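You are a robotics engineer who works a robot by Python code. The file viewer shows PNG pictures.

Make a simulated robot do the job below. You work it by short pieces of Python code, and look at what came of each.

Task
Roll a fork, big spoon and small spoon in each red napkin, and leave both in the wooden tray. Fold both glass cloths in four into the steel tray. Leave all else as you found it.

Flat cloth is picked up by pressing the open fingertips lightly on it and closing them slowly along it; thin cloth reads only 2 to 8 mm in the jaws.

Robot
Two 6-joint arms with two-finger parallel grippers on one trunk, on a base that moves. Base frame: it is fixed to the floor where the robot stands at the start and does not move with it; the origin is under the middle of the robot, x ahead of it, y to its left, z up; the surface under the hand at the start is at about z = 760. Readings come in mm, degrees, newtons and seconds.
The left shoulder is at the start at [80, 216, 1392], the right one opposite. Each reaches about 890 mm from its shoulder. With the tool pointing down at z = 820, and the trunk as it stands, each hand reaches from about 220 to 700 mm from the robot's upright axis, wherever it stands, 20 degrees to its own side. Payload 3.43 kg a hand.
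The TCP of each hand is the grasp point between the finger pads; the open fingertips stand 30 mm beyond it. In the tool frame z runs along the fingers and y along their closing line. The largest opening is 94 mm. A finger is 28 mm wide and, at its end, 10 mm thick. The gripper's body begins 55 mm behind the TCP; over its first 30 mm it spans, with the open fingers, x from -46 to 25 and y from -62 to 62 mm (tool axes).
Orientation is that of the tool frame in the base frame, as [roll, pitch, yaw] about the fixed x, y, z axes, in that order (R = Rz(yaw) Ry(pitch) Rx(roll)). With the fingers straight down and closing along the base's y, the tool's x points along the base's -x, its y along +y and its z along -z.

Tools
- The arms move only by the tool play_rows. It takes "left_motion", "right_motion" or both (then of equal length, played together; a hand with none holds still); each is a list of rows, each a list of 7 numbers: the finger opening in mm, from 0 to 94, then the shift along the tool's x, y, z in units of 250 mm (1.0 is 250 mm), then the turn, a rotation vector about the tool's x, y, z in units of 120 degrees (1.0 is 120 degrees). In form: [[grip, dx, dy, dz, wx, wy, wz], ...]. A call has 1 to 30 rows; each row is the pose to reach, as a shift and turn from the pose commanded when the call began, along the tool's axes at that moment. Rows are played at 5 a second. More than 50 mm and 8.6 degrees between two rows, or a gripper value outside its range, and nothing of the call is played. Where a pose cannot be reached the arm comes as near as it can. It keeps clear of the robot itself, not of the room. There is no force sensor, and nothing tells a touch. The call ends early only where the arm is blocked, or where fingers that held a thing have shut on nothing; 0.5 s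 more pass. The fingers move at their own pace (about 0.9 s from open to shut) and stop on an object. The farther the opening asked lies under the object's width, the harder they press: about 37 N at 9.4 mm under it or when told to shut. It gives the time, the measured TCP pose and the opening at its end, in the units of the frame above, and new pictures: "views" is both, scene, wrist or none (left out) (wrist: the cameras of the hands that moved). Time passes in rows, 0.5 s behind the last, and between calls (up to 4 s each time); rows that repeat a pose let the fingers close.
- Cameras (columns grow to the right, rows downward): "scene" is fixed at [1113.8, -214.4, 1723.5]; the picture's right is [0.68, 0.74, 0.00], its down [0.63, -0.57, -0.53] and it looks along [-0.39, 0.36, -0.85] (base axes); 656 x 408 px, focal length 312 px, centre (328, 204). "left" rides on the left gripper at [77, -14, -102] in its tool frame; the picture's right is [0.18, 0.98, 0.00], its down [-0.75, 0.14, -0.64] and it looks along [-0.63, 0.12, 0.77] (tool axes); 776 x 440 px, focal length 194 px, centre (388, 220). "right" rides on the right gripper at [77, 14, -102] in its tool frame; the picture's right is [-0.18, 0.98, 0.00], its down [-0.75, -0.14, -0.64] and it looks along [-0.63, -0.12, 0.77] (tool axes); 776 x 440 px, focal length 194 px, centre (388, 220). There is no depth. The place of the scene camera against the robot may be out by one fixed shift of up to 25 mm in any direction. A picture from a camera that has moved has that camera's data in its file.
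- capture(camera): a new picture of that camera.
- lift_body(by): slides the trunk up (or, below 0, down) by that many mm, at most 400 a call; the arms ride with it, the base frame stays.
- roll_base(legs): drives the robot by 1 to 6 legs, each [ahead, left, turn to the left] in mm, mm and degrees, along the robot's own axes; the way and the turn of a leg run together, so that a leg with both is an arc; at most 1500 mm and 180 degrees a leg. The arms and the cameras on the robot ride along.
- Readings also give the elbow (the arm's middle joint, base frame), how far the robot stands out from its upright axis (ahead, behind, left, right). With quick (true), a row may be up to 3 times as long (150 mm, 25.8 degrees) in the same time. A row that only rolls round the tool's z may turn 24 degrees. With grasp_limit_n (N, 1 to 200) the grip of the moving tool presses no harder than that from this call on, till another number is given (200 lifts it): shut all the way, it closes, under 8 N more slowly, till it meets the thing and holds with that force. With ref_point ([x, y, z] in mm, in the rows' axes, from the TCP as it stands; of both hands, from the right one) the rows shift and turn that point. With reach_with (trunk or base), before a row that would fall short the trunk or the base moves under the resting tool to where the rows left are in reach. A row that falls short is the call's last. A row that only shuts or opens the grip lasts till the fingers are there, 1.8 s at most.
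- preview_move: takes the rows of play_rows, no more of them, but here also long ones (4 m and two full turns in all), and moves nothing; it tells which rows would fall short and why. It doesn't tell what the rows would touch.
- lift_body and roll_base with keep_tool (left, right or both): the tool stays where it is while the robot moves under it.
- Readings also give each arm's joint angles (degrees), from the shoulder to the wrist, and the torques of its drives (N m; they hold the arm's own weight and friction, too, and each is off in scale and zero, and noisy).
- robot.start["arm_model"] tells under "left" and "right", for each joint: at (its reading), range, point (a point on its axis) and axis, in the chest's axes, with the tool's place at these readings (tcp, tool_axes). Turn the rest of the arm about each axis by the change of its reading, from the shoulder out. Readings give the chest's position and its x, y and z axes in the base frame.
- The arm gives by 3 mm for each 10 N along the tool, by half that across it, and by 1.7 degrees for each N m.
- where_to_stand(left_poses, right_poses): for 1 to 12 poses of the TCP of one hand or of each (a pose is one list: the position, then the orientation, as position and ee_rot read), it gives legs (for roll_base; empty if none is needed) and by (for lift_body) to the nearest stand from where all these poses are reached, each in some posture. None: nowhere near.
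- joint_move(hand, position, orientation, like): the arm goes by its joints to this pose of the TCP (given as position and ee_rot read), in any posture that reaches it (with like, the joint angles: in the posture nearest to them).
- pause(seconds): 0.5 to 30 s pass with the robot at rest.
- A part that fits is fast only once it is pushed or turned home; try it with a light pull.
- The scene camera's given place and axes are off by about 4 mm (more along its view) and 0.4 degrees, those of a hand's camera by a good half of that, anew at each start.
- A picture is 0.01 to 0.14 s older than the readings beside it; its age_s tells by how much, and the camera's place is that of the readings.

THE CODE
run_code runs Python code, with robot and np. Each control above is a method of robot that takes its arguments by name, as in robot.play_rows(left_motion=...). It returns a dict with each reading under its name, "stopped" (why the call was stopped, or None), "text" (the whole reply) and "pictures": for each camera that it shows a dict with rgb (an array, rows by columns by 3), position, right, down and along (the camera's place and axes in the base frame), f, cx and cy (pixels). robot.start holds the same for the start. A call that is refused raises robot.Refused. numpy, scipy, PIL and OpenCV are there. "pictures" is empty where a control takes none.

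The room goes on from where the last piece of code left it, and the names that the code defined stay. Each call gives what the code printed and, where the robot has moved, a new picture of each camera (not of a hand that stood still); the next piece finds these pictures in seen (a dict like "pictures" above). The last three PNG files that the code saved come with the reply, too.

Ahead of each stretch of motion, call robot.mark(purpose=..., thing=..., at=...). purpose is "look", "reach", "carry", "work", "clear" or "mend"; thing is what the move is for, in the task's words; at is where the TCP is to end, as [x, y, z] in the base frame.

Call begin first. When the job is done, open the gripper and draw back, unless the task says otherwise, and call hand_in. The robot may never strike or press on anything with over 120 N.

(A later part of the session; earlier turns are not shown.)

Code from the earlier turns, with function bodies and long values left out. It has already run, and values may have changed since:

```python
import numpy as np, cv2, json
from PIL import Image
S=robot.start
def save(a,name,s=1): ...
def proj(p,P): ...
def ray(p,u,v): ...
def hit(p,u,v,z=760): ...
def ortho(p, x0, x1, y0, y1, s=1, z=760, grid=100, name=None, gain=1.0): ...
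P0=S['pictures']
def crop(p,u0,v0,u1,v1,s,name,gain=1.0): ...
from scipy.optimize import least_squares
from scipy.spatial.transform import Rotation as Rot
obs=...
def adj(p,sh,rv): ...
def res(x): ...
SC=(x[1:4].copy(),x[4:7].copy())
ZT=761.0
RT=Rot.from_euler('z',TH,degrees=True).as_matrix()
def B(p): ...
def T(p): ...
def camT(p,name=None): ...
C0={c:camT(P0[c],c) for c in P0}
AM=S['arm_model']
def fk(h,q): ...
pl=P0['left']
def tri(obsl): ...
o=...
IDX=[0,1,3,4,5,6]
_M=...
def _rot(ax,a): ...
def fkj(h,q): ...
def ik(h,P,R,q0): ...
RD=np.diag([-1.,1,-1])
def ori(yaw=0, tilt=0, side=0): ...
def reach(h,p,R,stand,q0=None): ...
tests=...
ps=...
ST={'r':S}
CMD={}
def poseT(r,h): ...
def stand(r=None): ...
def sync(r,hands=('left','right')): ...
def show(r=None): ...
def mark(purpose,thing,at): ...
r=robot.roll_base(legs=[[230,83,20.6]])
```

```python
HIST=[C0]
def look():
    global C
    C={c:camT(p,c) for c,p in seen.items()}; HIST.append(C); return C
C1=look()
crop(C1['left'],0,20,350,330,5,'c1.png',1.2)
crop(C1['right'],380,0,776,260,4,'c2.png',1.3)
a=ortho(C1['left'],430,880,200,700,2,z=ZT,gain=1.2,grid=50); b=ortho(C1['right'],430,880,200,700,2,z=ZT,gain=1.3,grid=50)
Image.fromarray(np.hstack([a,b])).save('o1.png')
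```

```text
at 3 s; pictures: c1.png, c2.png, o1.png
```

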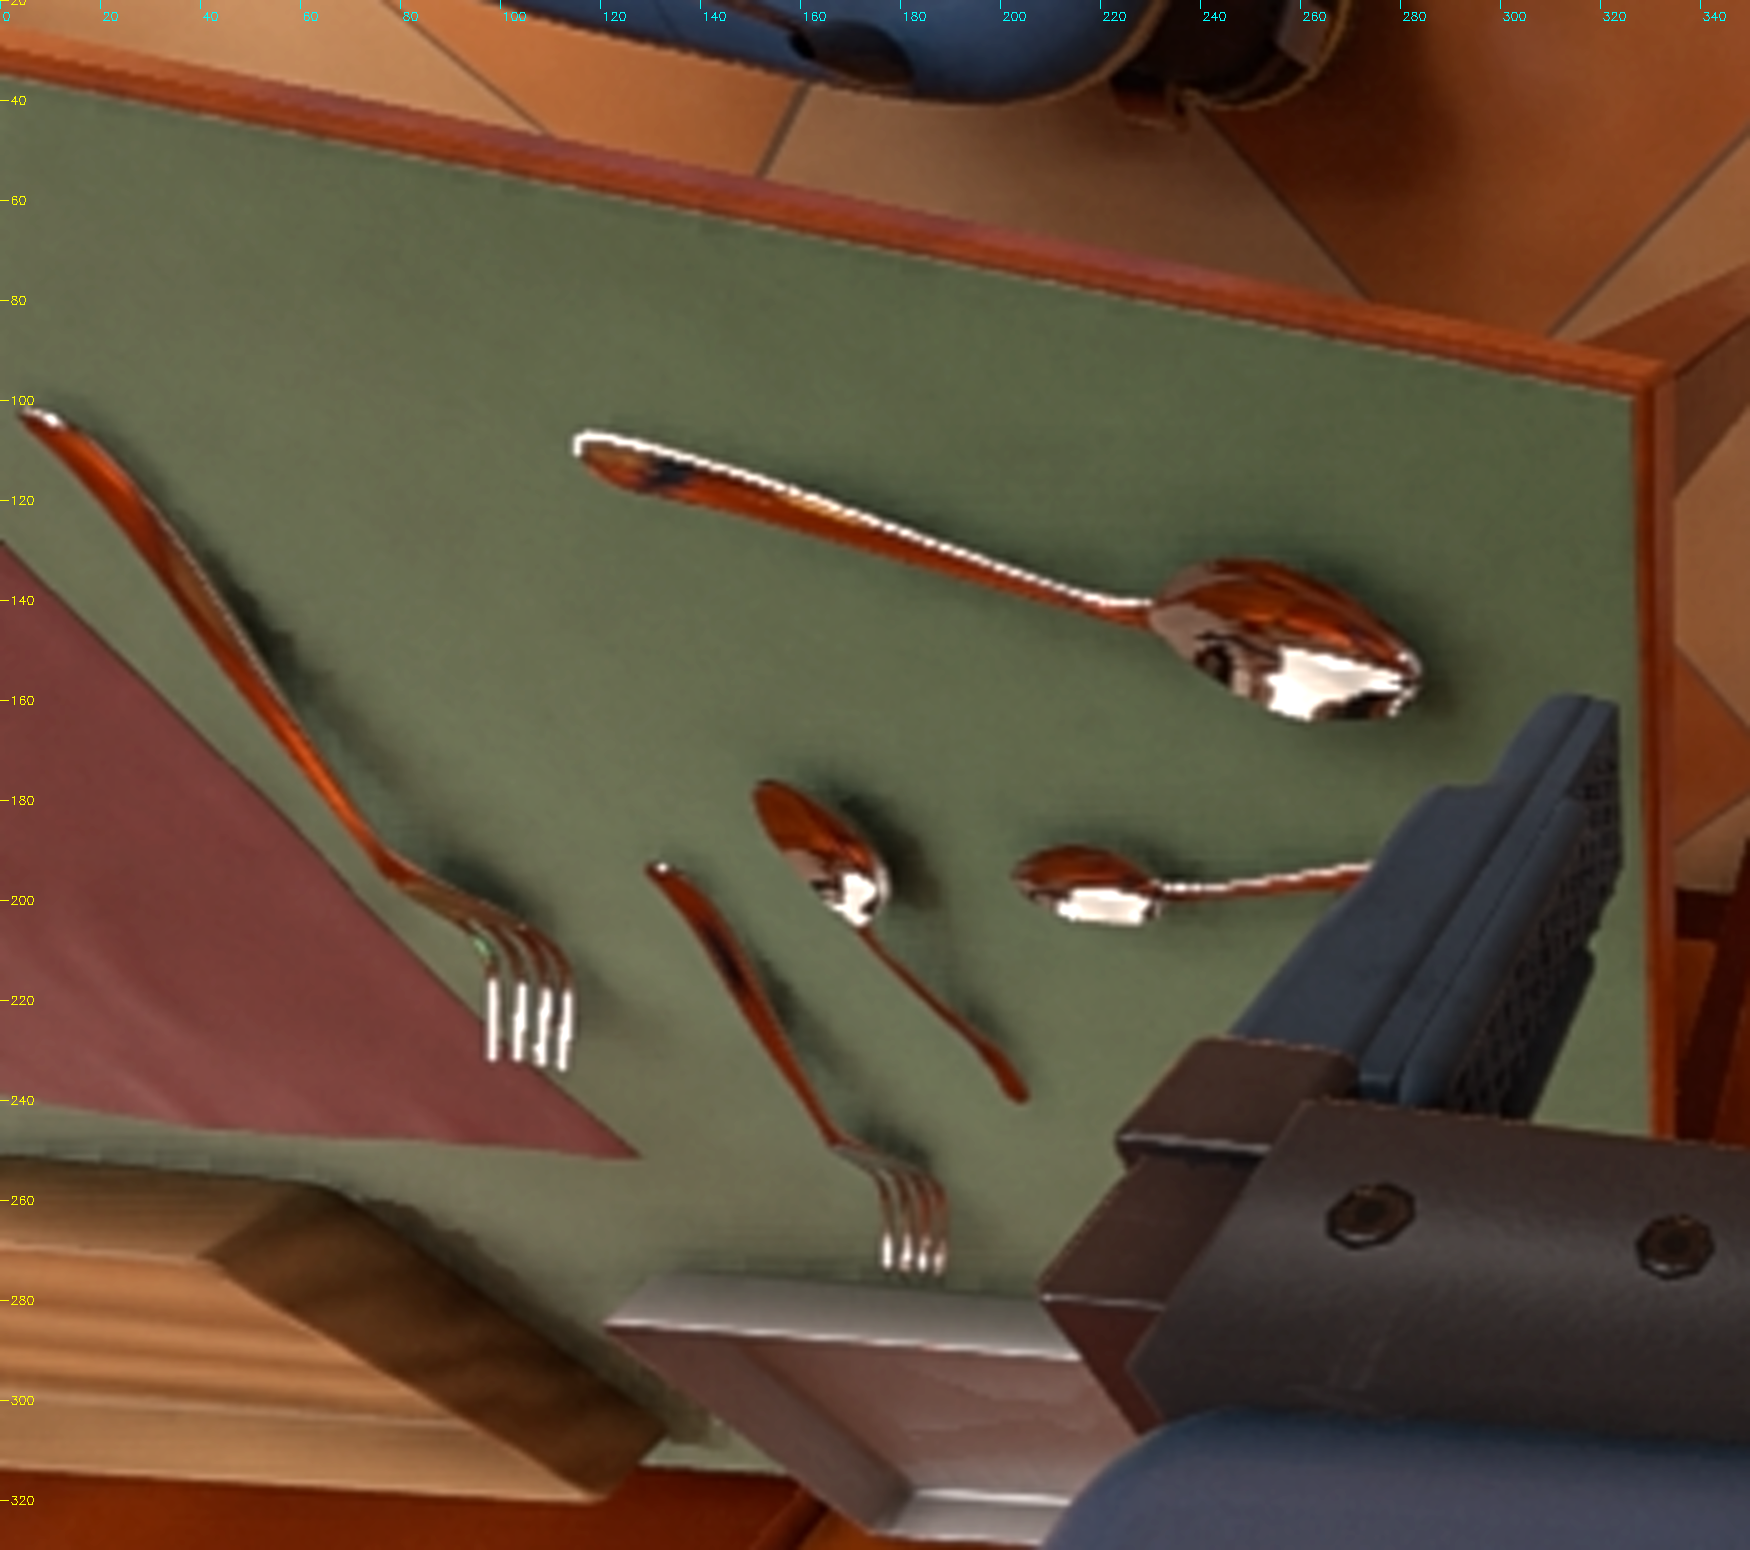

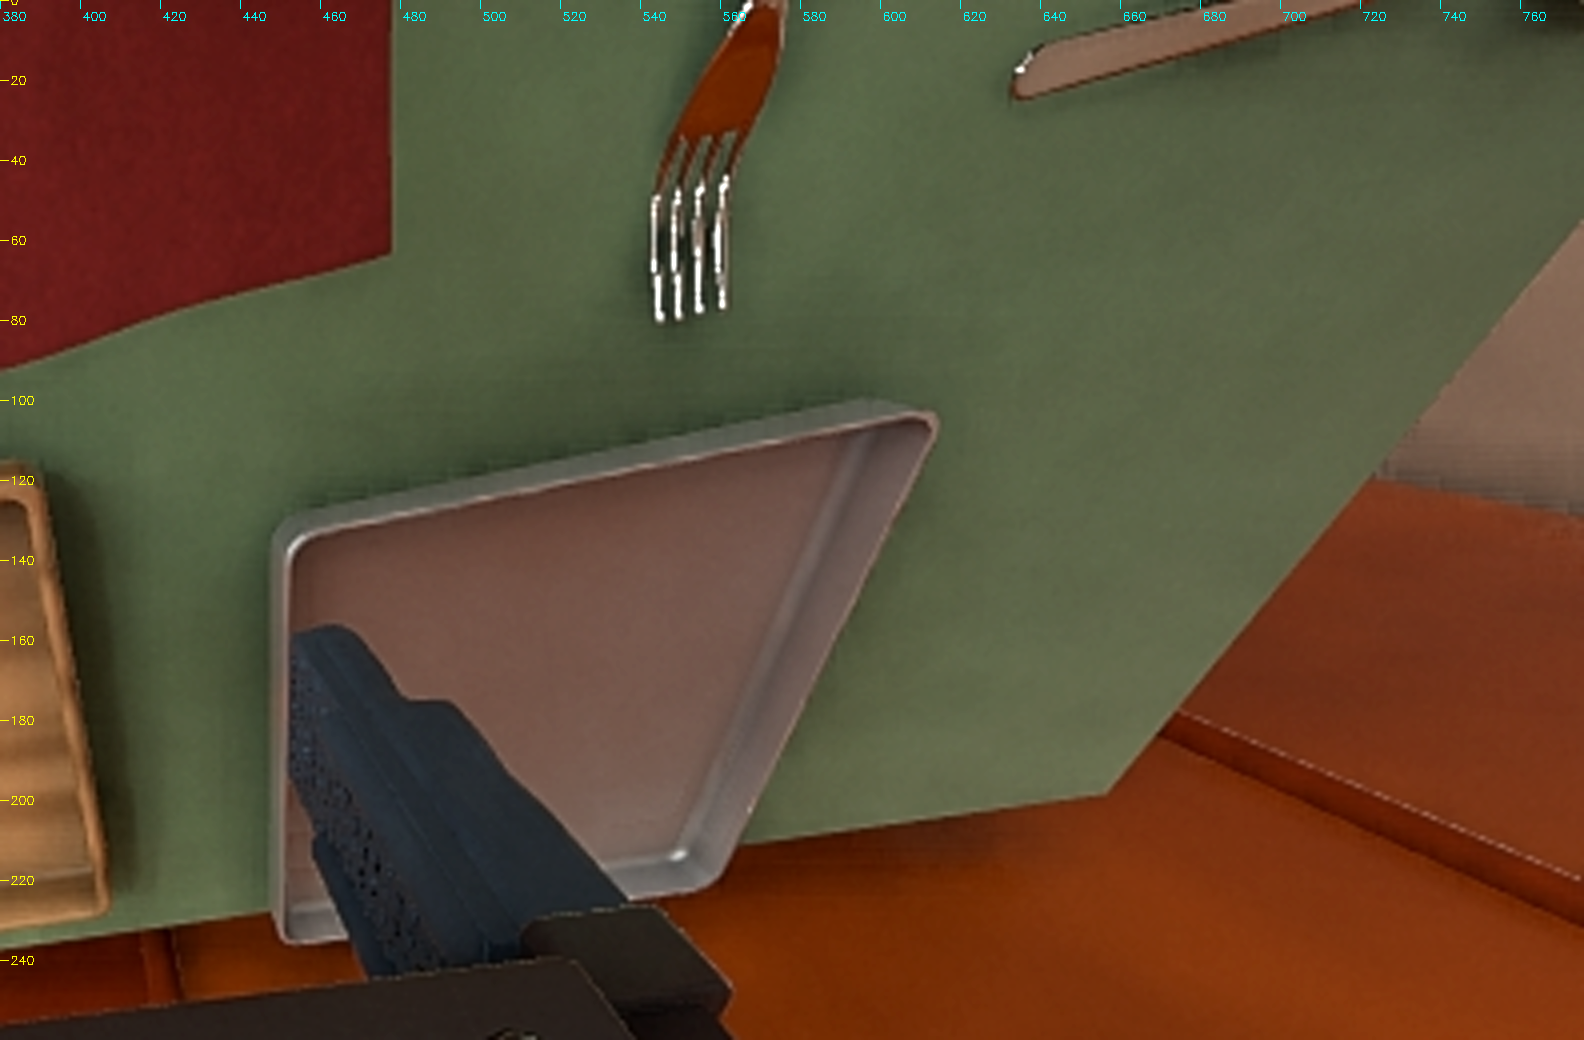

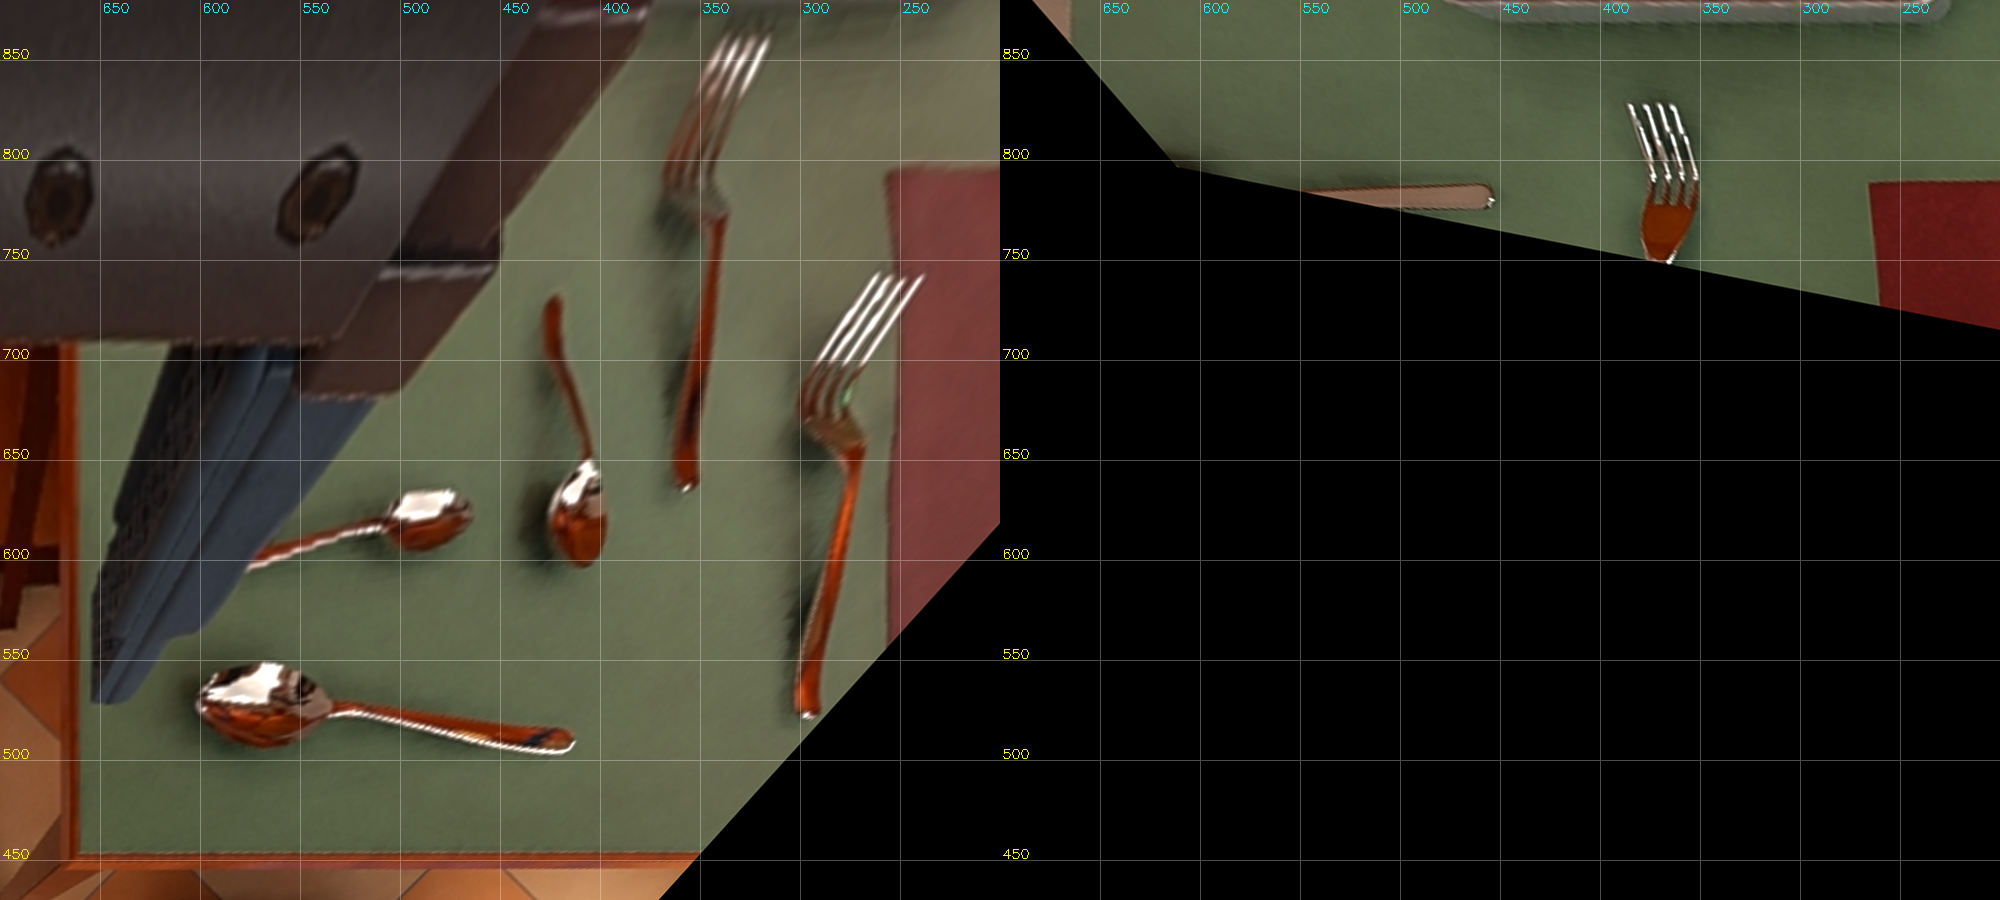

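```python
crop(C1['right'],0,0,420,300,4,'c1.png',1.3)
RAW=[{c:{**p,**{k:T(p[k]) for k in('position','right','down','along')}} for c,p in P0.items()},{c:{**p,**{k:T(p[k]) for k in('position','right','down','along')}} for c,p in seen.items()}]
OB=[(n,0,c,uv) for n in obs for c,uv in obs[n].items()]
OB+=[('t_nl',1,'left',(326.6,99.4)),('n1_fl',1,'left',(128.5,251.3)),('n1_fl',1,'right',(477.8,63.3)),('t_fl',1,'right',(657,198.2)),('t_fl',0,'scene',(482.6,115.3)),
 ('*bigA_end',0,'scene',(337.3,106.8)),('*bigA_end',0,'left',(289.3,177.3)),('*bigA_end',1,'left',(115,109)),
 ('*bigA_neck',0,'left',(377,176)),('*bigA_neck',1,'left',(230,142.4)),('*bigA_neck',0,'scene',(350.8,89.3)),
 ('*bigA_tip',0,'left',(421.3,171)),('*bigA_tip',1,'left',(284.3,156)),('*bigA_tip',0,'scene',(359,81)),
 ('*smA_tip',0,'left',(348,229)),('*smA_tip',1,'left',(202.6,195.4)),('*smA_neck',0,'left',(372,224.4)),('*smA_neck',1,'left',(232,198.4)),
 ('*smA_end',0,'left',(426,205.4)),('*smA_end',0,'scene',(371.6,87)),
 ('*smB_end',1,'left',(205,240)),('*smB_end',0,'scene',(384,121.6)),('*smB_neck',1,'left',(172,205.5)),('*smB_neck',0,'left',(325.6,244)),
 ('*smB_tip',1,'left',(152,176.4)),('*smB_tip',0,'scene',(354.3,111)),
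 ('*fkA_end',0,'left',(225,196.8)),('*fkA_end',1,'left',(4.5,101.8)),('*fkA_end',0,'scene',(327.6,124.4)),
 ('*fkA_neck',1,'left',(78,193)),('*fkA_neck',0,'scene',(351.5,133)),
 ('*fkB_end',1,'left',(130,193)),('*fkB_end',0,'scene',(356.4,124)),
 ('*fkB_neck',1,'left',(166.6,247.6)),('*fkB_neck',0,'scene',(383,132)),('*fkB_neck',1,'right',(572.5,-2)),
 ('*fkB_tip',1,'left',(182.6,274.4)),('*fkB_tip',1,'right',(552.3,79.3)),
 ('*bigB_end',1,'right',(632.6,21)),('*bigB_end',0,'scene',(398,122.8)),
 ('*st_nr',1,'left',(121,284.6)),('*st_nr',1,'right',(452,135)),('*st_nr',0,'scene',(401.2,161.3)),
 ('*wd_nl',1,'left',(41,271)),('*wd_nl',1,'right',(389.5,123.5)),('*wd_nl',0,'scene',(381.8,174.6)),
]
CAL={}
def calcam(p,c,par):
    if c=='scene': return adj(p,par[:3],par[3:])
    A=np.stack([p['right'],p['down'],p['along']],1)
    return adj(p,A@par[:3],A@par[3:])
def bundle(OB,verbose=True):
    nm=sorted({o[0] for o in OB}); ix={n:19+3*i for i,n in enumerate(nm)}
    def res(x):
        par=dict(zip(['scene','left','right'],x[1:19].reshape(3,6))); r=[]; cc={}
        for n,k,c,uv in OB:
            if (k,c) not in cc: cc[k,c]=calcam(RAW[k][c],c,par[c])
            r+=list((proj(cc[k,c],x[ix[n]:ix[n]+3])[0]-uv)/(1.2 if n[0]=='*' else .45))
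        for n in nm:
            if n[0]!='*': r.append((x[ix[n]+2]-x[0]-(0 if n[0]=='t' else 1.2))/.3)
        r+=list(x[1:4]/14)+list(x[4:7]/.3)
        for i in(1,2): r+=list(x[1+6*i:4+6*i]/1.6)+list(x[4+6*i:7+6*i]/.18)
        return np.array(r)
    x0=np.r_[761,np.zeros(18),np.concatenate([next(hit(RAW[k][c],*uv,765) for m,k,c,uv in OB if m==n) for n in nm])]
    f=least_squares(res,x0,loss='soft_l1'); x=f.x
    CAL.update(dict(zip(['scene','left','right'],x[1:19].reshape(3,6))))
    print('table z',x[0],'\n',x[1:19].reshape(3,6),f.cost)
    return x[0],{n:x[ix[n]:ix[n]+3] for n in nm}
z,PT=bundle(OB)
for n in PT: print(n,PT[n][:2].round(1),round(PT[n][2]-z,1))
```

```text
table z 762.7708515778968 
 [[ 2.07 16.21 -2.08 -0.17  0.23 -0.1 ]
 [-0.22  0.82 -0.64 -0.19  0.19  0.26]
 [ 0.02 -0.43  0.95 -0.02 -0.07 -0.09]] 21.5680041932797
*bigA_end [504.9 422.5] 3.4
*bigA_neck [517.2 549.3] 16.4
*bigA_tip [523.5 610.7] 14.5
*bigB_end [782.8 443.6] 6.7
*fkA_end [517.6 307.5] 4.6
*fkA_neck [636.3 299.6] 11.7
*fkB_end [630.  364.1] 4.0
*fkB_neck [748.1 361.2] 11.1
*fkB_tip [824.6 359.4] 18.6
*smA_end [590.  615.2] 2.6
*smA_neck [605.3 522.6] 14.3
*smA_tip [609.6 479. ] 11.9
*smB_end [725.8 430.2] 1.7
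*smB_neck [633.7 429.8] 16.7
*smB_tip [587.9 422.8] 11.5
*st_nr [870.3 225.3] 27.5
*wd_nl [829.4 130.2] 39.9
b_fl [ 799.  -426.7] 1.1
b_nl [ 475.3 -435. ] 1.1
b_nr [ 489.8 -759.1] 1.3
n1_fl [788.9 264.8] 1.2
n1_fr [785.5 -36.3] 1.2
n1_nl [485.2 274.9] 1.1
n1_nr [483.1 -31.2] 1.3
n2_fl [788.7 -73.4] 1.1
n2_fr [ 785.7 -376.9] 1.3
n2_nl [484.8 -66.5] 1.2
n2_nr [ 482.  -368.6] 1.2
t_fl [1094.2  659.2] -0.0
t_nl [454.1 662. ] -0.0
t_nr [ 453.  -832.7] -0.0
at 3 s; pictures: c1.png
```

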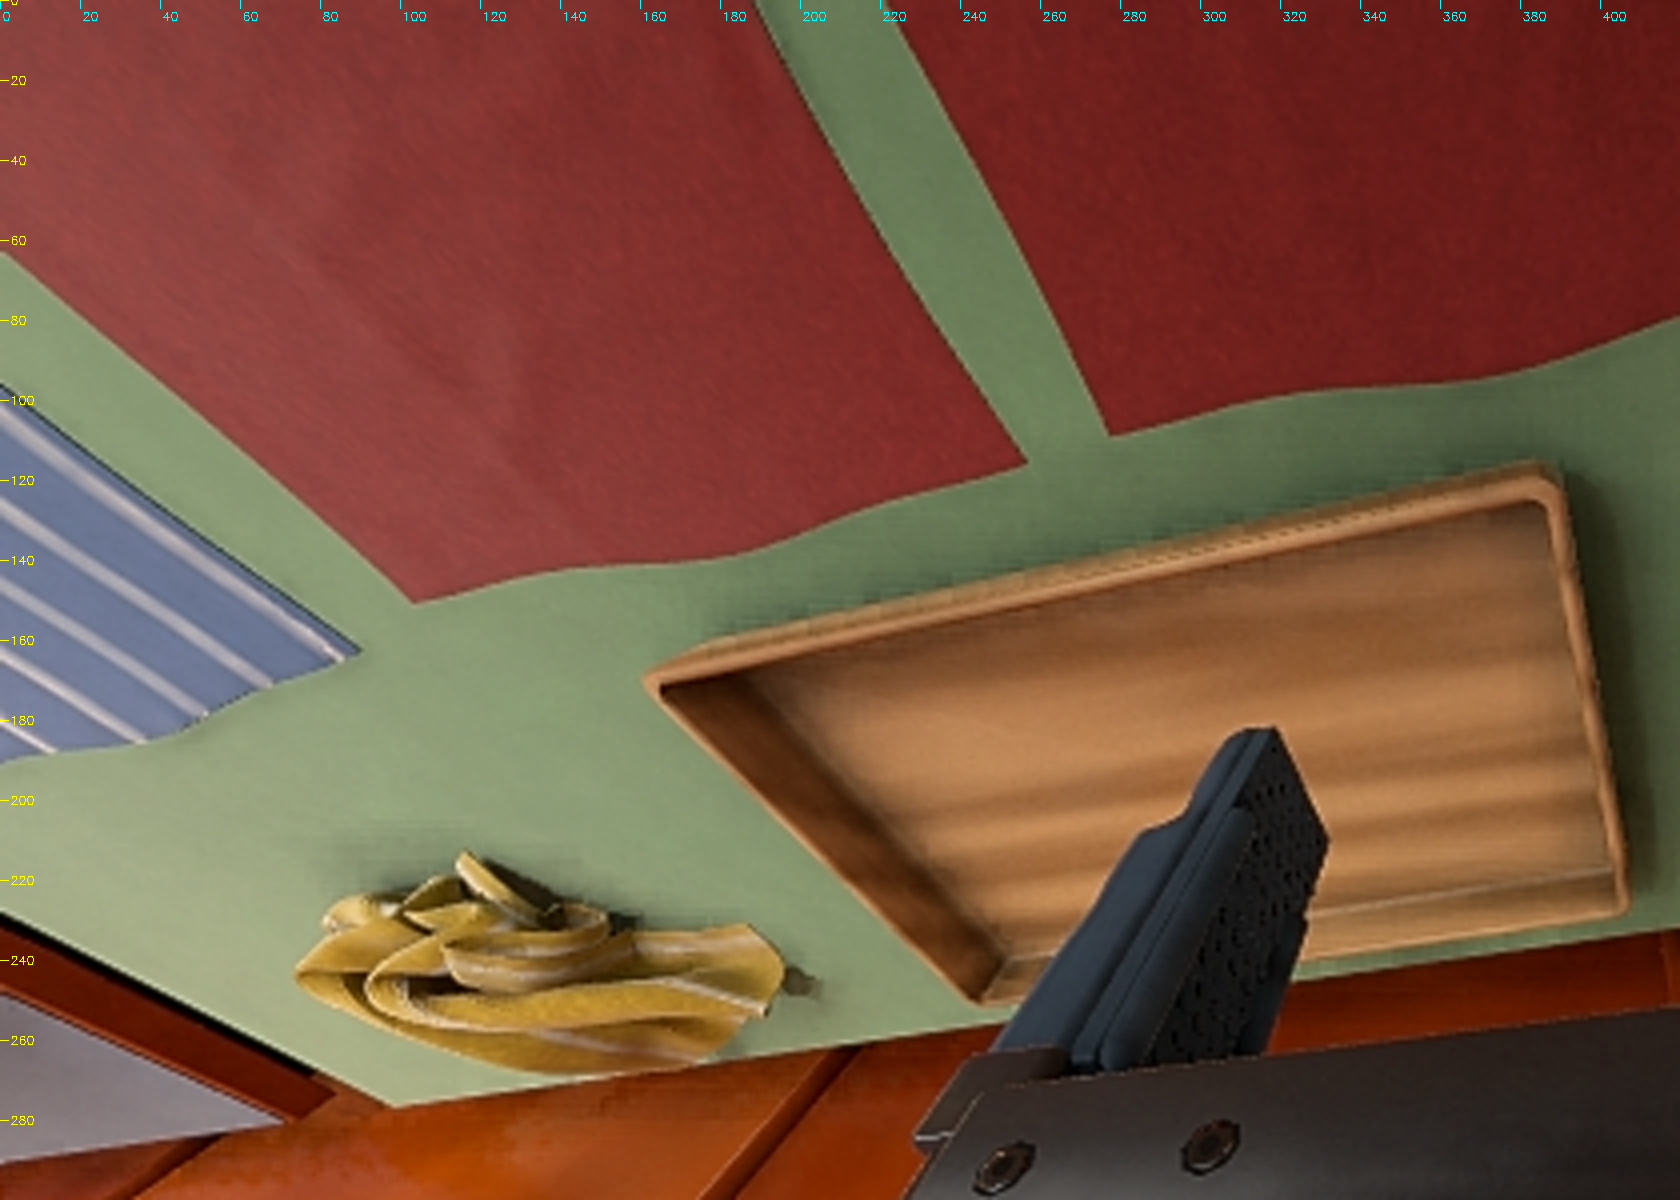

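```python
from scipy.interpolate import CubicHermiteSpline, PchipInterpolator
ZT=762.0
def camT(p,name):
    q={**p,**{k:T(p[k]) for k in('position','right','down','along')}}
    return calcam(q,name,CAL[name])
def look():
    global C
    C={c:camT(p,c) for c,p in seen.items()}; HIST.append(C); return C
# hand state: [a,b,h,yaw,tilt,side,grip]; a,b,h = fingertip centre in table axes, h above the table
def s2pose(s):
    R=ori(*s[3:6]); return np.array([s[0],s[1],s[2]+ZT])-30*R[:,2],R
def pose2s(p,R,g,near=0):
    e=Rot.from_matrix(R@RD).as_euler('XYZ',degrees=True); t=p+30*R[:,2]
    yaw=(e[2]-near+180)%360-180+near
    return np.array([t[0],t[1],t[2]-ZT,yaw,-e[1],e[0],g])
HS={}
def resync(r,hands=('left','right')):
    ST['r']=r
    for h in hands:
        HS[h]=pose2s(*poseT(r,h),HS[h][6] if h in HS else r[h+'_grip_width'],HS[h][3] if h in HS else 0); CMD[h]=s2pose(HS[h])
resync(ST['r'])
KEY=dict(a=0,b=1,h=2,yaw=3,tilt=4,side=5,g=6)
def track(h,wps):
    ts=[0]; ss=[HS[h].copy()]
    for n,d in wps:
        s=ss[-1].copy()
        for k,v in d.items(): s[KEY[k]]=v
        ts.append(ts[-1]+n); ss.append(s)
    ts=np.array(ts,float); ss=np.array(ss)
    dd=PchipInterpolator(ts,ss).derivative()(ts); sl0=(ss[1]-ss[0])/(ts[1]-ts[0]); sl1=(ss[-1]-ss[-2])/(ts[-1]-ts[-2])
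    dd[0]=.4*sl0; dd[-1]=.3*sl1
    tt=np.arange(1,ts[-1]+.5); out=CubicHermiteSpline(ts,ss,dd)(tt)
    g=np.interp(tt,ts,ss[:,6]); last=ss[0,6]
    for i in range(len(g)):
        nxt=ss[np.searchsorted(ts,tt[i]),6]
        if abs(g[i]-last)>=3.2 and (abs(nxt-g[i])>=3.2 or nxt==g[i]): last=g[i]
        elif g[i]==nxt: last=nxt
        out[i,6]=last
    return out
def rows_of(h,tr):
    p0,R0=CMD[h]; rows=[]; pp,Rp=p0,R0; mx=[0,0]
    for s in tr:
        p,R=s2pose(s); mx=[max(mx[0],np.linalg.norm(p-pp)),max(mx[1],np.degrees(Rot.from_matrix(Rp.T@R).magnitude()))]; pp,Rp=p,R
        rows.append([float(s[6]),*map(float,R0.T@(p-p0)/250),*map(float,np.degrees(Rot.from_matrix(R0.T@R).as_rotvec())/120)])
    return rows,mx
def check(h,tr):
    q=np.array(ST['r'][h+'_joint angles']); st=stand(); worst=(99,0); el=1e9
    for i,s in enumerate(tr):
        q,e,m,ps=reach(h,*s2pose(s),st,q)
        if e>2: m=-e
        if m<worst[0]: worst=(round(m,1),i,q.round(0))
        el=min(el,ps[2][2]-ZT)
    return worst,round(el)
def go(L=None,R=None,dry=False,force=False,**kw):
    tr={h:track(h,w) for h,w in(('left',L),('right',R)) if w}
    n=max(len(t) for t in tr.values()); ok=n<=30; args={}
    for h in tr:
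        tr[h]=np.vstack([tr[h]]+[tr[h][-1:]]*(n-len(tr[h])))
        rows,mx=rows_of(h,tr[h]); args[h+'_motion']=rows; w=check(h,tr[h]); k=3 if kw.get('quick') else 1
        bad=mx[0]>49.8*k or mx[1]>8.55*k or (w[0][0]<1 and not force)
        if dry or bad: print(h,'rows',n,'step',np.round(mx,1),'margin',w)
        ok&=not bad
    if dry: return tr
    if not ok: raise RuntimeError('plan rejected, rows=%d'%n)
    r=robot.play_rows(**args,**kw); ST['r']=r
    for h in tr: HS[h]=tr[h][-1].copy(); CMD[h]=s2pose(HS[h])
    if r['stopped']: print('STOPPED',r['text'][:600])
    rep(r); return r
def rep(r=None):
    r=r or ST['r']; o='t=%.1f zc=%.0f'%(r['time_s'],stand(r)[3])
    for h in('left','right'):
        s=pose2s(*poseT(r,h),r[h+'_grip_width'],HS[h][3]); o+=' | %s %s err %s'%(h[0].upper(),s.round(1).tolist(),(s-HS[h])[:3].round(1).tolist())
    print(o)
def mk(purpose,thing,a,b,h): mark(purpose,thing,(a,b,ZT+h+30))
mk('reach','fork',718,362,50)
r=go(L=[(10,dict(a=680,b=420,h=110,yaw=0,tilt=0,side=0,g=45)),(4,dict(a=718,b=362,h=50,g=36))],
     R=[(14,dict(a=660,b=-190,h=110,yaw=80,tilt=0,side=0,g=45))])
```

```text
right rows 14 step [35.8  7.6] margin ((np.float64(0.7), 7, array([ -16.,   15.,    0.,   99.,   -0., -114.,  -33.])), 268)
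Traceback (most recent call last):
  File "code12", line 77, in <module>
    r=go(L=[(10,dict(a=680,b=420,h=110,yaw=0,tilt=0,side=0,g=45)),(4,dict(a=718,b=362,h=50,g=36))],
  File "code12", line 65, in go
    if not ok: raise RuntimeError('plan rejected, rows=%d'%n)
               ^^^^^^^^^^^^^^^^^^^^^^^^^^^^^^^^^^^^^^^^^^^^^^
RuntimeError: plan rejected, rows=14
at 3 s; pictures: none, as the robot has not moved
```

```python
r=go(L=[(10,dict(a=680,b=420,h=110,yaw=0,tilt=0,side=0,g=45)),(4,dict(a=718,b=362,h=50,g=36))],
     R=[(7,dict(a=760,b=-30,h=135,yaw=42,tilt=0,side=0,g=70)),(7,dict(a=690,b=-190,h=95,yaw=85,g=45))])
```

```text
t=6.0 zc=1392 | L [718.4, 361.7, 49.6, 0.0, 0.1, 0.0, 35.9] err [0.4, -0.3, -0.4] | R [690.2, -190.2, 94.5, 84.8, 0.1, 0.1, 44.8] err [0.2, -0.2, -0.5]
at 6 s; pictures: scene, right, left
```

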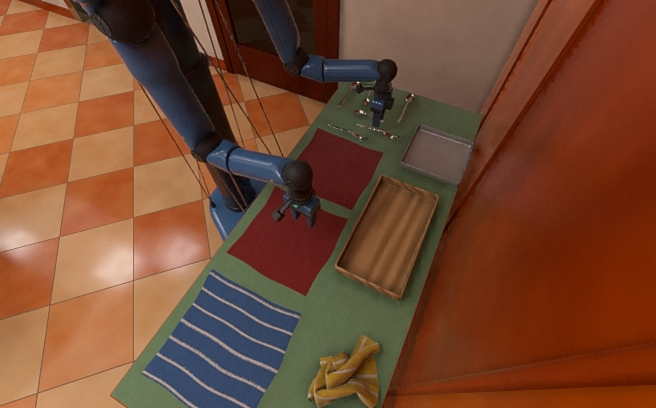

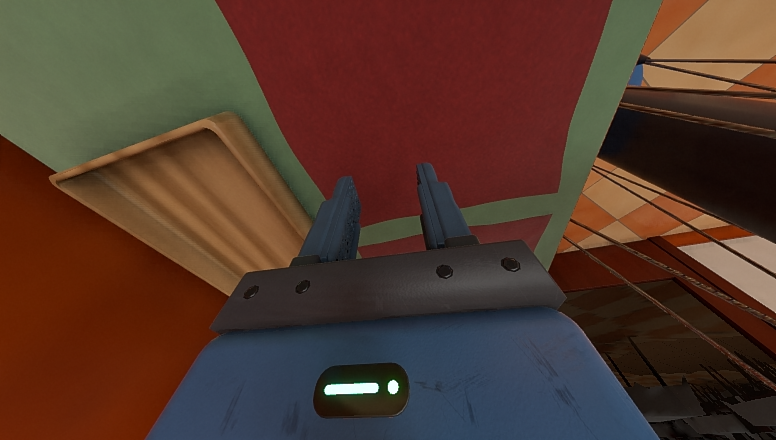

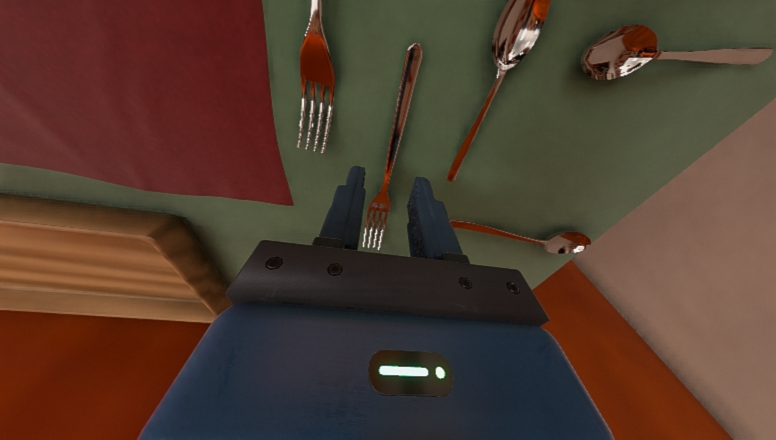

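```python
def addraw(): RAW.append({c:{**p,**{k:T(p[k]) for k in('position','right','down','along')}} for c,p in seen.items()}); return len(RAW)-1
k=addraw(); look(); print(k)
crop(C['left'],270,0,776,270,3,'c1.png',1.2)
```

```text
2
at 6 s; pictures: c1.png
```

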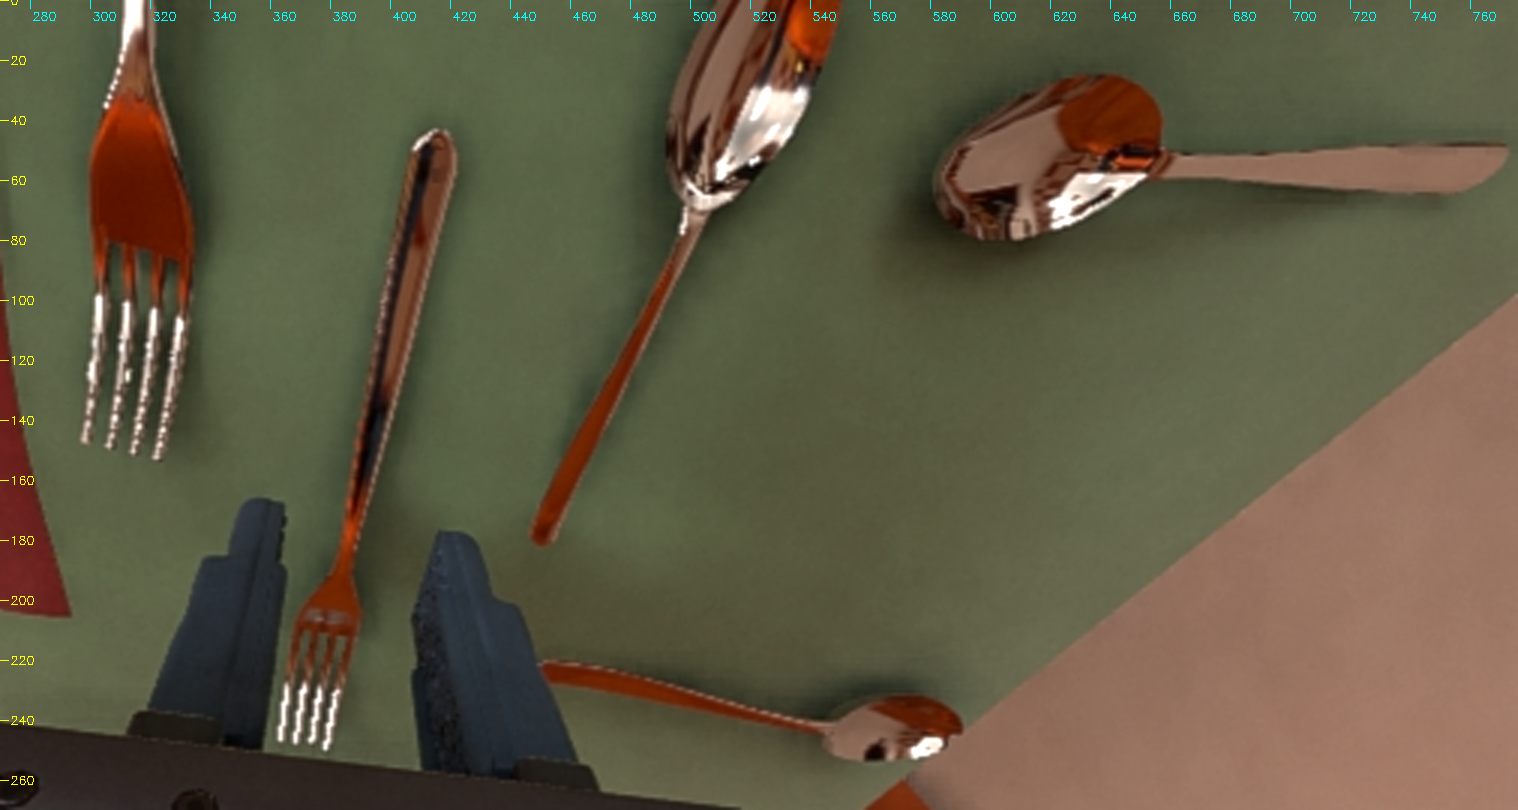

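```python
OB+=[('n1_fl',2,'left',(293.8,205.8)),('*fkB_end',2,'left',(416.5,42.7)),('*fkB_neck',2,'left',(384,189)),('*fkB_tip',2,'left',(371,248.6)),
('*fkA_tip',2,'left',(310.5,150.8)),('*fkA_tip',1,'left',(105.6,232.8)),('*fkA_neck',2,'left',(315.5,14)),
('*smB_end',2,'left',(449.7,181.6)),('*smB_neck',2,'left',(502,69)),('*smA_neck',2,'left',(657,55.5)),('*smA_end',2,'left',(773,50.5)),('*smA_tip',2,'left',(582,65)),
('*bigB_neck',2,'left',(545,242.7)),('*bigB_neck',0,'scene',(408,102.4)),('*bigB_tip',2,'left',(591,243.3)),('*bigB_tip',0,'scene',(413,93.5)),
('n2_nl',2,'right',(559,193.5)),('n1_nr',2,'right',(552,213.5)),
('n2_fr',1,'right',(103.3,151)),('n2_fl',1,'right',(257.3,115.8)),('n1_fr',1,'right',(277.3,109.3)),('b_fl',1,'right',(90.8,163.3)),
]
z,PT=bundle(OB)
for n in PT:
    if n[0]=='*' or n[0]=='n': print(n,PT[n][:2].round(1),round(PT[n][2]-z,1),end=' ; ')
look()
pl=C['left']
print()
for uv in[(409,75),(401,110),(393,145),(387,175)]: print('fork',[hit(pl,*uv,ZT+h).round(1) for h in(6,10)])
for uv in[(470,224),(500,232),(520,237.5)]: print('big',[hit(pl,*uv,ZT+h).round(1) for h in(6,10,14)])
```

```text
table z 763.1994231215023 
 [[ 2.28 14.51 -4.67 -0.02  0.13 -0.1 ]
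 [-1.41  2.36 -0.07 -0.3   0.3   0.25]
 [ 0.25  0.22  2.12 -0.2   0.11 -0.05]] 48.162357325890625
*bigA_end [507.7 421.1] 2.3 ; *bigA_neck [519.9 548.3] 15.5 ; *bigA_tip [526.1 609.9] 13.8 ; *bigB_end [784.9 444.7] 6.2 ; *bigB_neck [782.8 575.1] 15.3 ; *bigB_tip [782.3 653.6] 3.8 ; *fkA_end [520.5 306. ] 3.6 ; *fkA_neck [632.  300.3] 8.7 ; *fkA_tip [714.  295.2] 21.1 ; *fkB_end [632.5 365.1] 4.7 ; *fkB_neck [749.4 362.3] 9.3 ; *fkB_tip [827.  360.1] 19.6 ; *smA_end [590.1 613.4] 2.5 ; *smA_neck [609.4 522.2] 14.3 ; *smA_tip [622.2 476.9] 13.7 ; *smB_end [729.3 429.5] 1.6 ; *smB_neck [635.6 426.5] 13.4 ; *smB_tip [590.4 422.5] 11.4 ; *st_nr [872.4 225.9] 27.7 ; *wd_nl [831.7 130.7] 39.6 ; n1_fl [791.4 265.6] 1.3 ; n1_fr [788.6 -37.9] 1.3 ; n1_nl [487.6 273.9] 1.1 ; n1_nr [486.3 -31.6] 1.3 ; n2_fl [790.9 -74.4] 1.1 ; n2_fr [ 788.5 -377.4] 1.4 ; n2_nl [487.4 -67.1] 1.2 ; n2_nr [ 485.2 -368. ] 1.2 ; 
fork [array([650.5, 364.7, 768. ]), array([650.3, 364.3, 772. ])]
fork [array([673.7, 364.1, 768. ]), array([673. , 363.7, 772. ])]
fork [array([702.3, 363.4, 768. ]), array([700.9, 363. , 772. ])]
fork [array([732.4, 363.4, 768. ]), array([730.4, 363. , 772. ])]
big [array([778.5, 475.1, 768. ]), array([775.4, 472.2, 772. ]), array([772.3, 469.3, 776. ])]
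big [array([784.3, 518.9, 768. ]), array([781.1, 515. , 772. ]), array([777.9, 511.1, 776. ])]
big [array([788.7, 550.2, 768. ]), array([785.4, 545.6, 772. ]), array([782.1, 541. , 776. ])]
at 6 s; pictures: none, as the robot has not moved
```

```python
mk('reach','fork',724,363,3.5)
r=go(L=[(4,dict(a=724,b=363,h=3.5,yaw=-1.3,g=30)),(1,dict(g=0))],grasp_limit_n=25)
mk('carry','fork',688,108,6)
r=go(L=[(3,dict(h=40,b=350,a=720,yaw=6)),(11,dict(a=688,b=108,h=30,yaw=90))])
```

```text
t=8.1 zc=1392 | L [724.9, 363.0, 3.4, -1.3, -0.2, -0.1, 6.7] err [0.9, -0.0, -0.1] | R [690.5, -189.8, 94.4, 84.7, 0.1, -0.0, 44.8] err [0.5, 0.2, -0.6]
left rows 14 step [29.9 10. ] margin ((np.float64(18.5), 6, array([  4.,   6.,   0.,  91.,   0., -96.,  32.])), 272)
Traceback (most recent call last):
  File "code16", line 5, in <module>
    r=go(L=[(3,dict(h=40,b=350,a=720,yaw=6)),(11,dict(a=688,b=108,h=30,yaw=90))])
  File "code12", line 65, in go
    if not ok: raise RuntimeError('plan rejected, rows=%d'%n)
               ^^^^^^^^^^^^^^^^^^^^^^^^^^^^^^^^^^^^^^^^^^^^^^
RuntimeError: plan rejected, rows=14
at 8 s; pictures: scene, left
```

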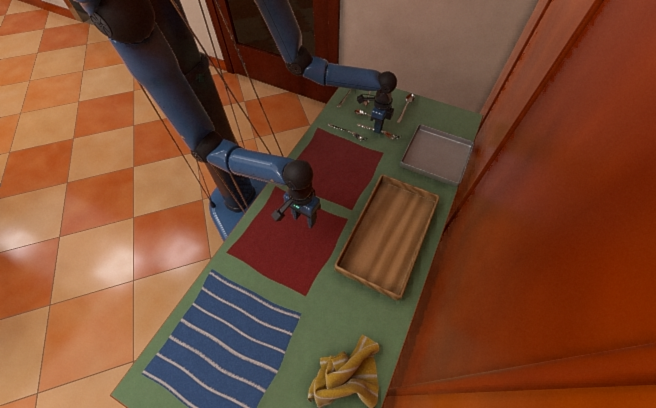

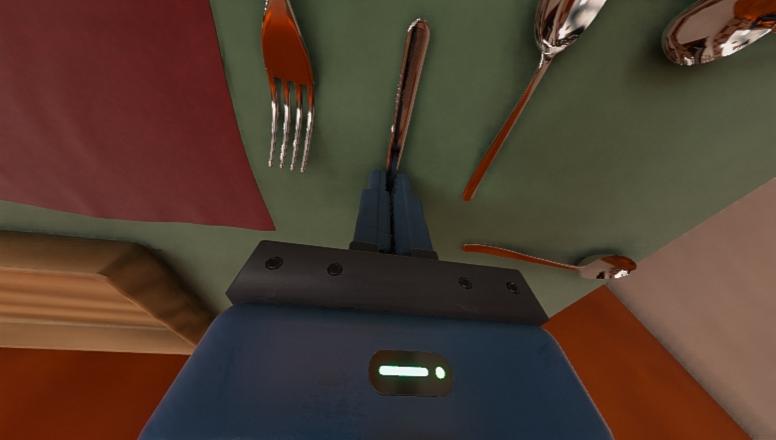

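```python
_go=go
def go(L=None,R=None,dry=False,**kw):
    k=3 if kw.get('quick') else 1
    W={h:[list(x) for x in w] for h,w in(('left',L),('right',R)) if w}
    for it in range(30):
        worst=None
        for h,w in W.items():
            tr=track(h,w); pp,Rp=CMD[h]
            for i,s in enumerate(tr):
                p,Rr=s2pose(s); f=max(np.linalg.norm(p-pp)/49.5/k,np.degrees(Rot.from_matrix(Rp.T@Rr).magnitude())/8.5/k); pp,Rp=p,Rr
                if f>1 and(worst is None or f>worst[0]): worst=(f,i)
        if worst is None: break
        for h,w in W.items():
            cs=np.cumsum([x[0] for x in w]); j=np.searchsorted(cs,worst[1]+1)
            if j<len(w): w[j][0]+=1
    return _go(W.get('left'),W.get('right'),dry=dry,**kw)
mk('carry','fork',688,108,6)
r=go(L=[(3,dict(h=38,b=335,a=719,yaw=10)),(10,dict(a=688,b=116,h=30,yaw=86)),(3,dict(b=108,h=5.5,yaw=90))])
```

```text
t=12.2 zc=1392 | L [688.8, 108.2, 4.9, 89.9, -0.1, -0.1, 6.7] err [0.8, 0.2, -0.6] | R [690.6, -189.8, 94.4, 84.7, 0.1, -0.0, 44.8] err [0.6, 0.2, -0.6]
at 12 s; pictures: scene, left
```

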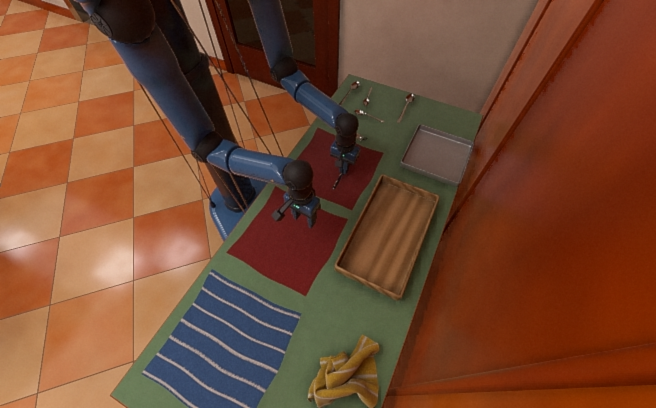

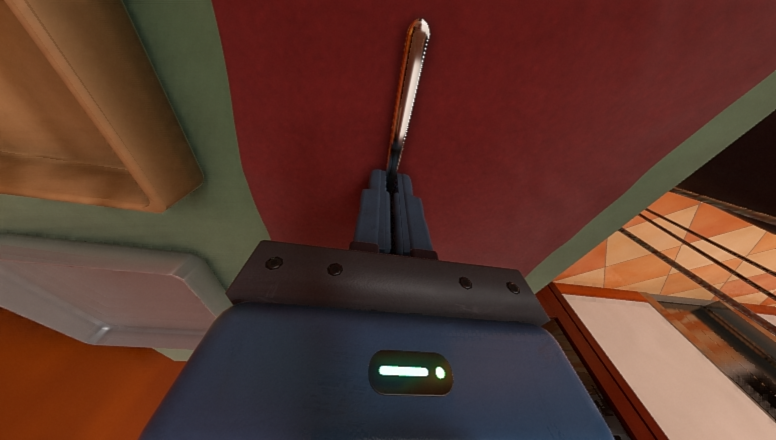

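```python
mk('clear','fork',688,108,40)
r=go(L=[(1,dict(g=32))])
mk('reach','big spoon',781,543,8)
r=go(L=[(3,dict(h=48,b=135,a=694)),(9,dict(a=776,b=520,h=52,yaw=90)),(2,dict(a=781,b=543,h=34))])
look(); k=addraw()
ortho(C['left'],700,860,420,680,4,z=ZT+12,grid=20,name='o1.png',gain=1.2);
```

```text
t=12.9 zc=1392 | L [688.9, 108.1, 4.6, 89.9, -0.1, -0.1, 31.8] err [0.9, 0.1, -0.9] | R [690.5, -189.8, 94.4, 84.7, 0.1, -0.0, 44.8] err [0.5, 0.2, -0.6]
t=16.6 zc=1392 | L [781.6, 543.1, 33.5, 89.9, -0.1, -0.2, 31.8] err [0.6, 0.1, -0.5] | R [690.7, -189.7, 94.4, 84.7, 0.1, -0.0, 44.8] err [0.7, 0.3, -0.6]
at 17 s; pictures: scene, left, o1.png
```

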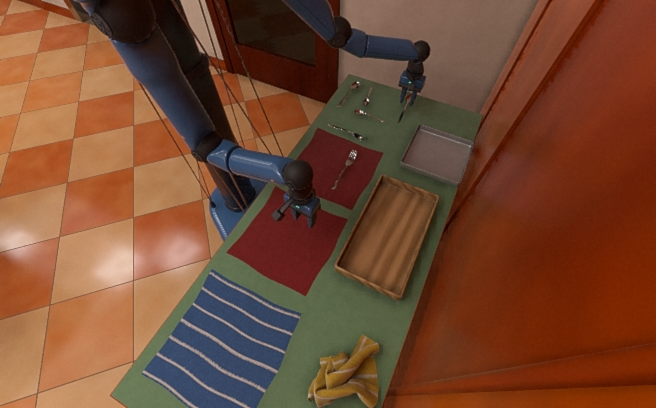

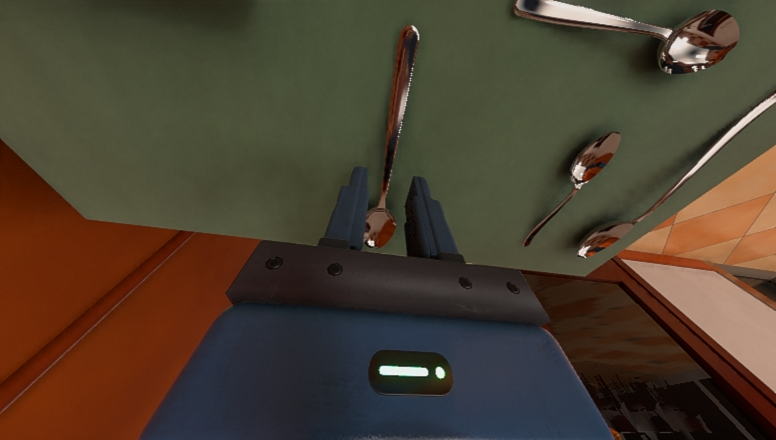

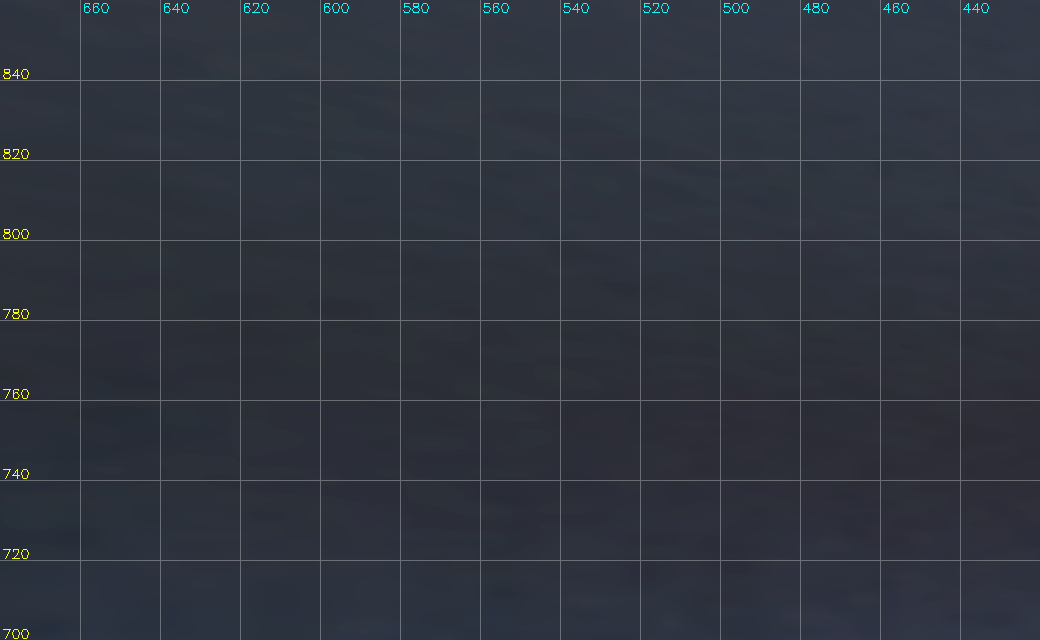

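```python
def look(*cams):
    global C
    C=dict(C)
    for c in cams: C[c]=camT(robot.capture(camera=c)['pictures'][c],c)
    if not cams:
        for c,p in seen.items(): C[c]=camT(p,c)
    HIST.append(C); return C
look(); k=addraw(); print(k)
pl=C['left']
for uv,h in[((411,26),5),((400,100),7),((390,160),12),((383,205),15)]: print('big',hit(pl,*uv,ZT+1+h).round(1))
for uv,h in[((515,5),2),((600,22),7),((668,36),14),((738,25),12)]: print('smB',hit(pl,*uv,ZT+1+h).round(1))
ortho(C['scene'],600,800,-60,290,3,z=ZT+8,grid=50,name='o1.png',gain=1.4);
```

```text
4
big [784.5 452.1 768. ]
big [782.7 489.7 770. ]
big [781.8 532.1 775. ]
big [780.2 575.8 778. ]
smB [727.6 432.5 765. ]
smB [676.9 430.5 770. ]
smB [638.4 429.7 777. ]
smB [601.8 418.1 775. ]
at 17 s; pictures: o1.png
```

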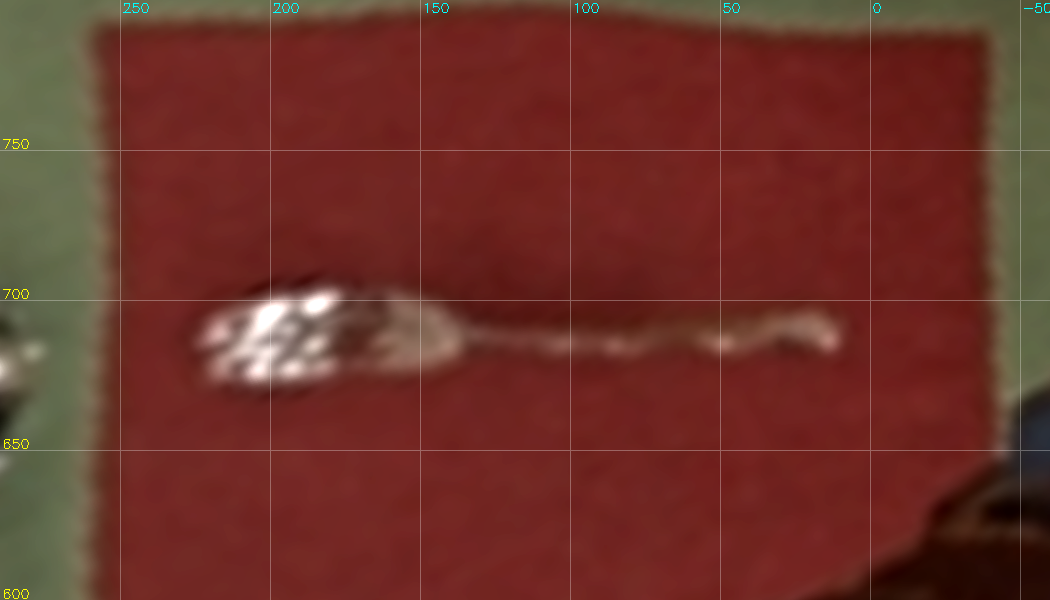

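```python
mk('reach','big spoon',781,549,8)
r=go(L=[(3,dict(a=780.6,b=548,h=8.5,yaw=92)),(1,dict(g=0))])
if r['left_grip_width']>3:
    mk('carry','big spoon',688,113,15)
    r=go(L=[(3,dict(h=50,b=520,a=774)),(9,dict(a=691,b=135,h=48,yaw=90)),(4,dict(a=688,b=113,h=16))])
```

```text
t=19.2 zc=1392 | L [781.3, 548.1, 8.4, 91.8, 0.2, 0.0, 6.3] err [0.7, 0.1, -0.1] | R [690.7, -189.7, 94.4, 84.7, 0.1, -0.0, 44.8] err [0.7, 0.3, -0.6]
t=23.2 zc=1392 | L [688.9, 112.5, 15.2, 89.8, 0.1, 0.2, 6.3] err [0.9, -0.5, -0.8] | R [690.6, -189.9, 94.3, 84.7, 0.1, -0.0, 44.8] err [0.6, 0.1, -0.7]
at 23 s; pictures: scene, left
```

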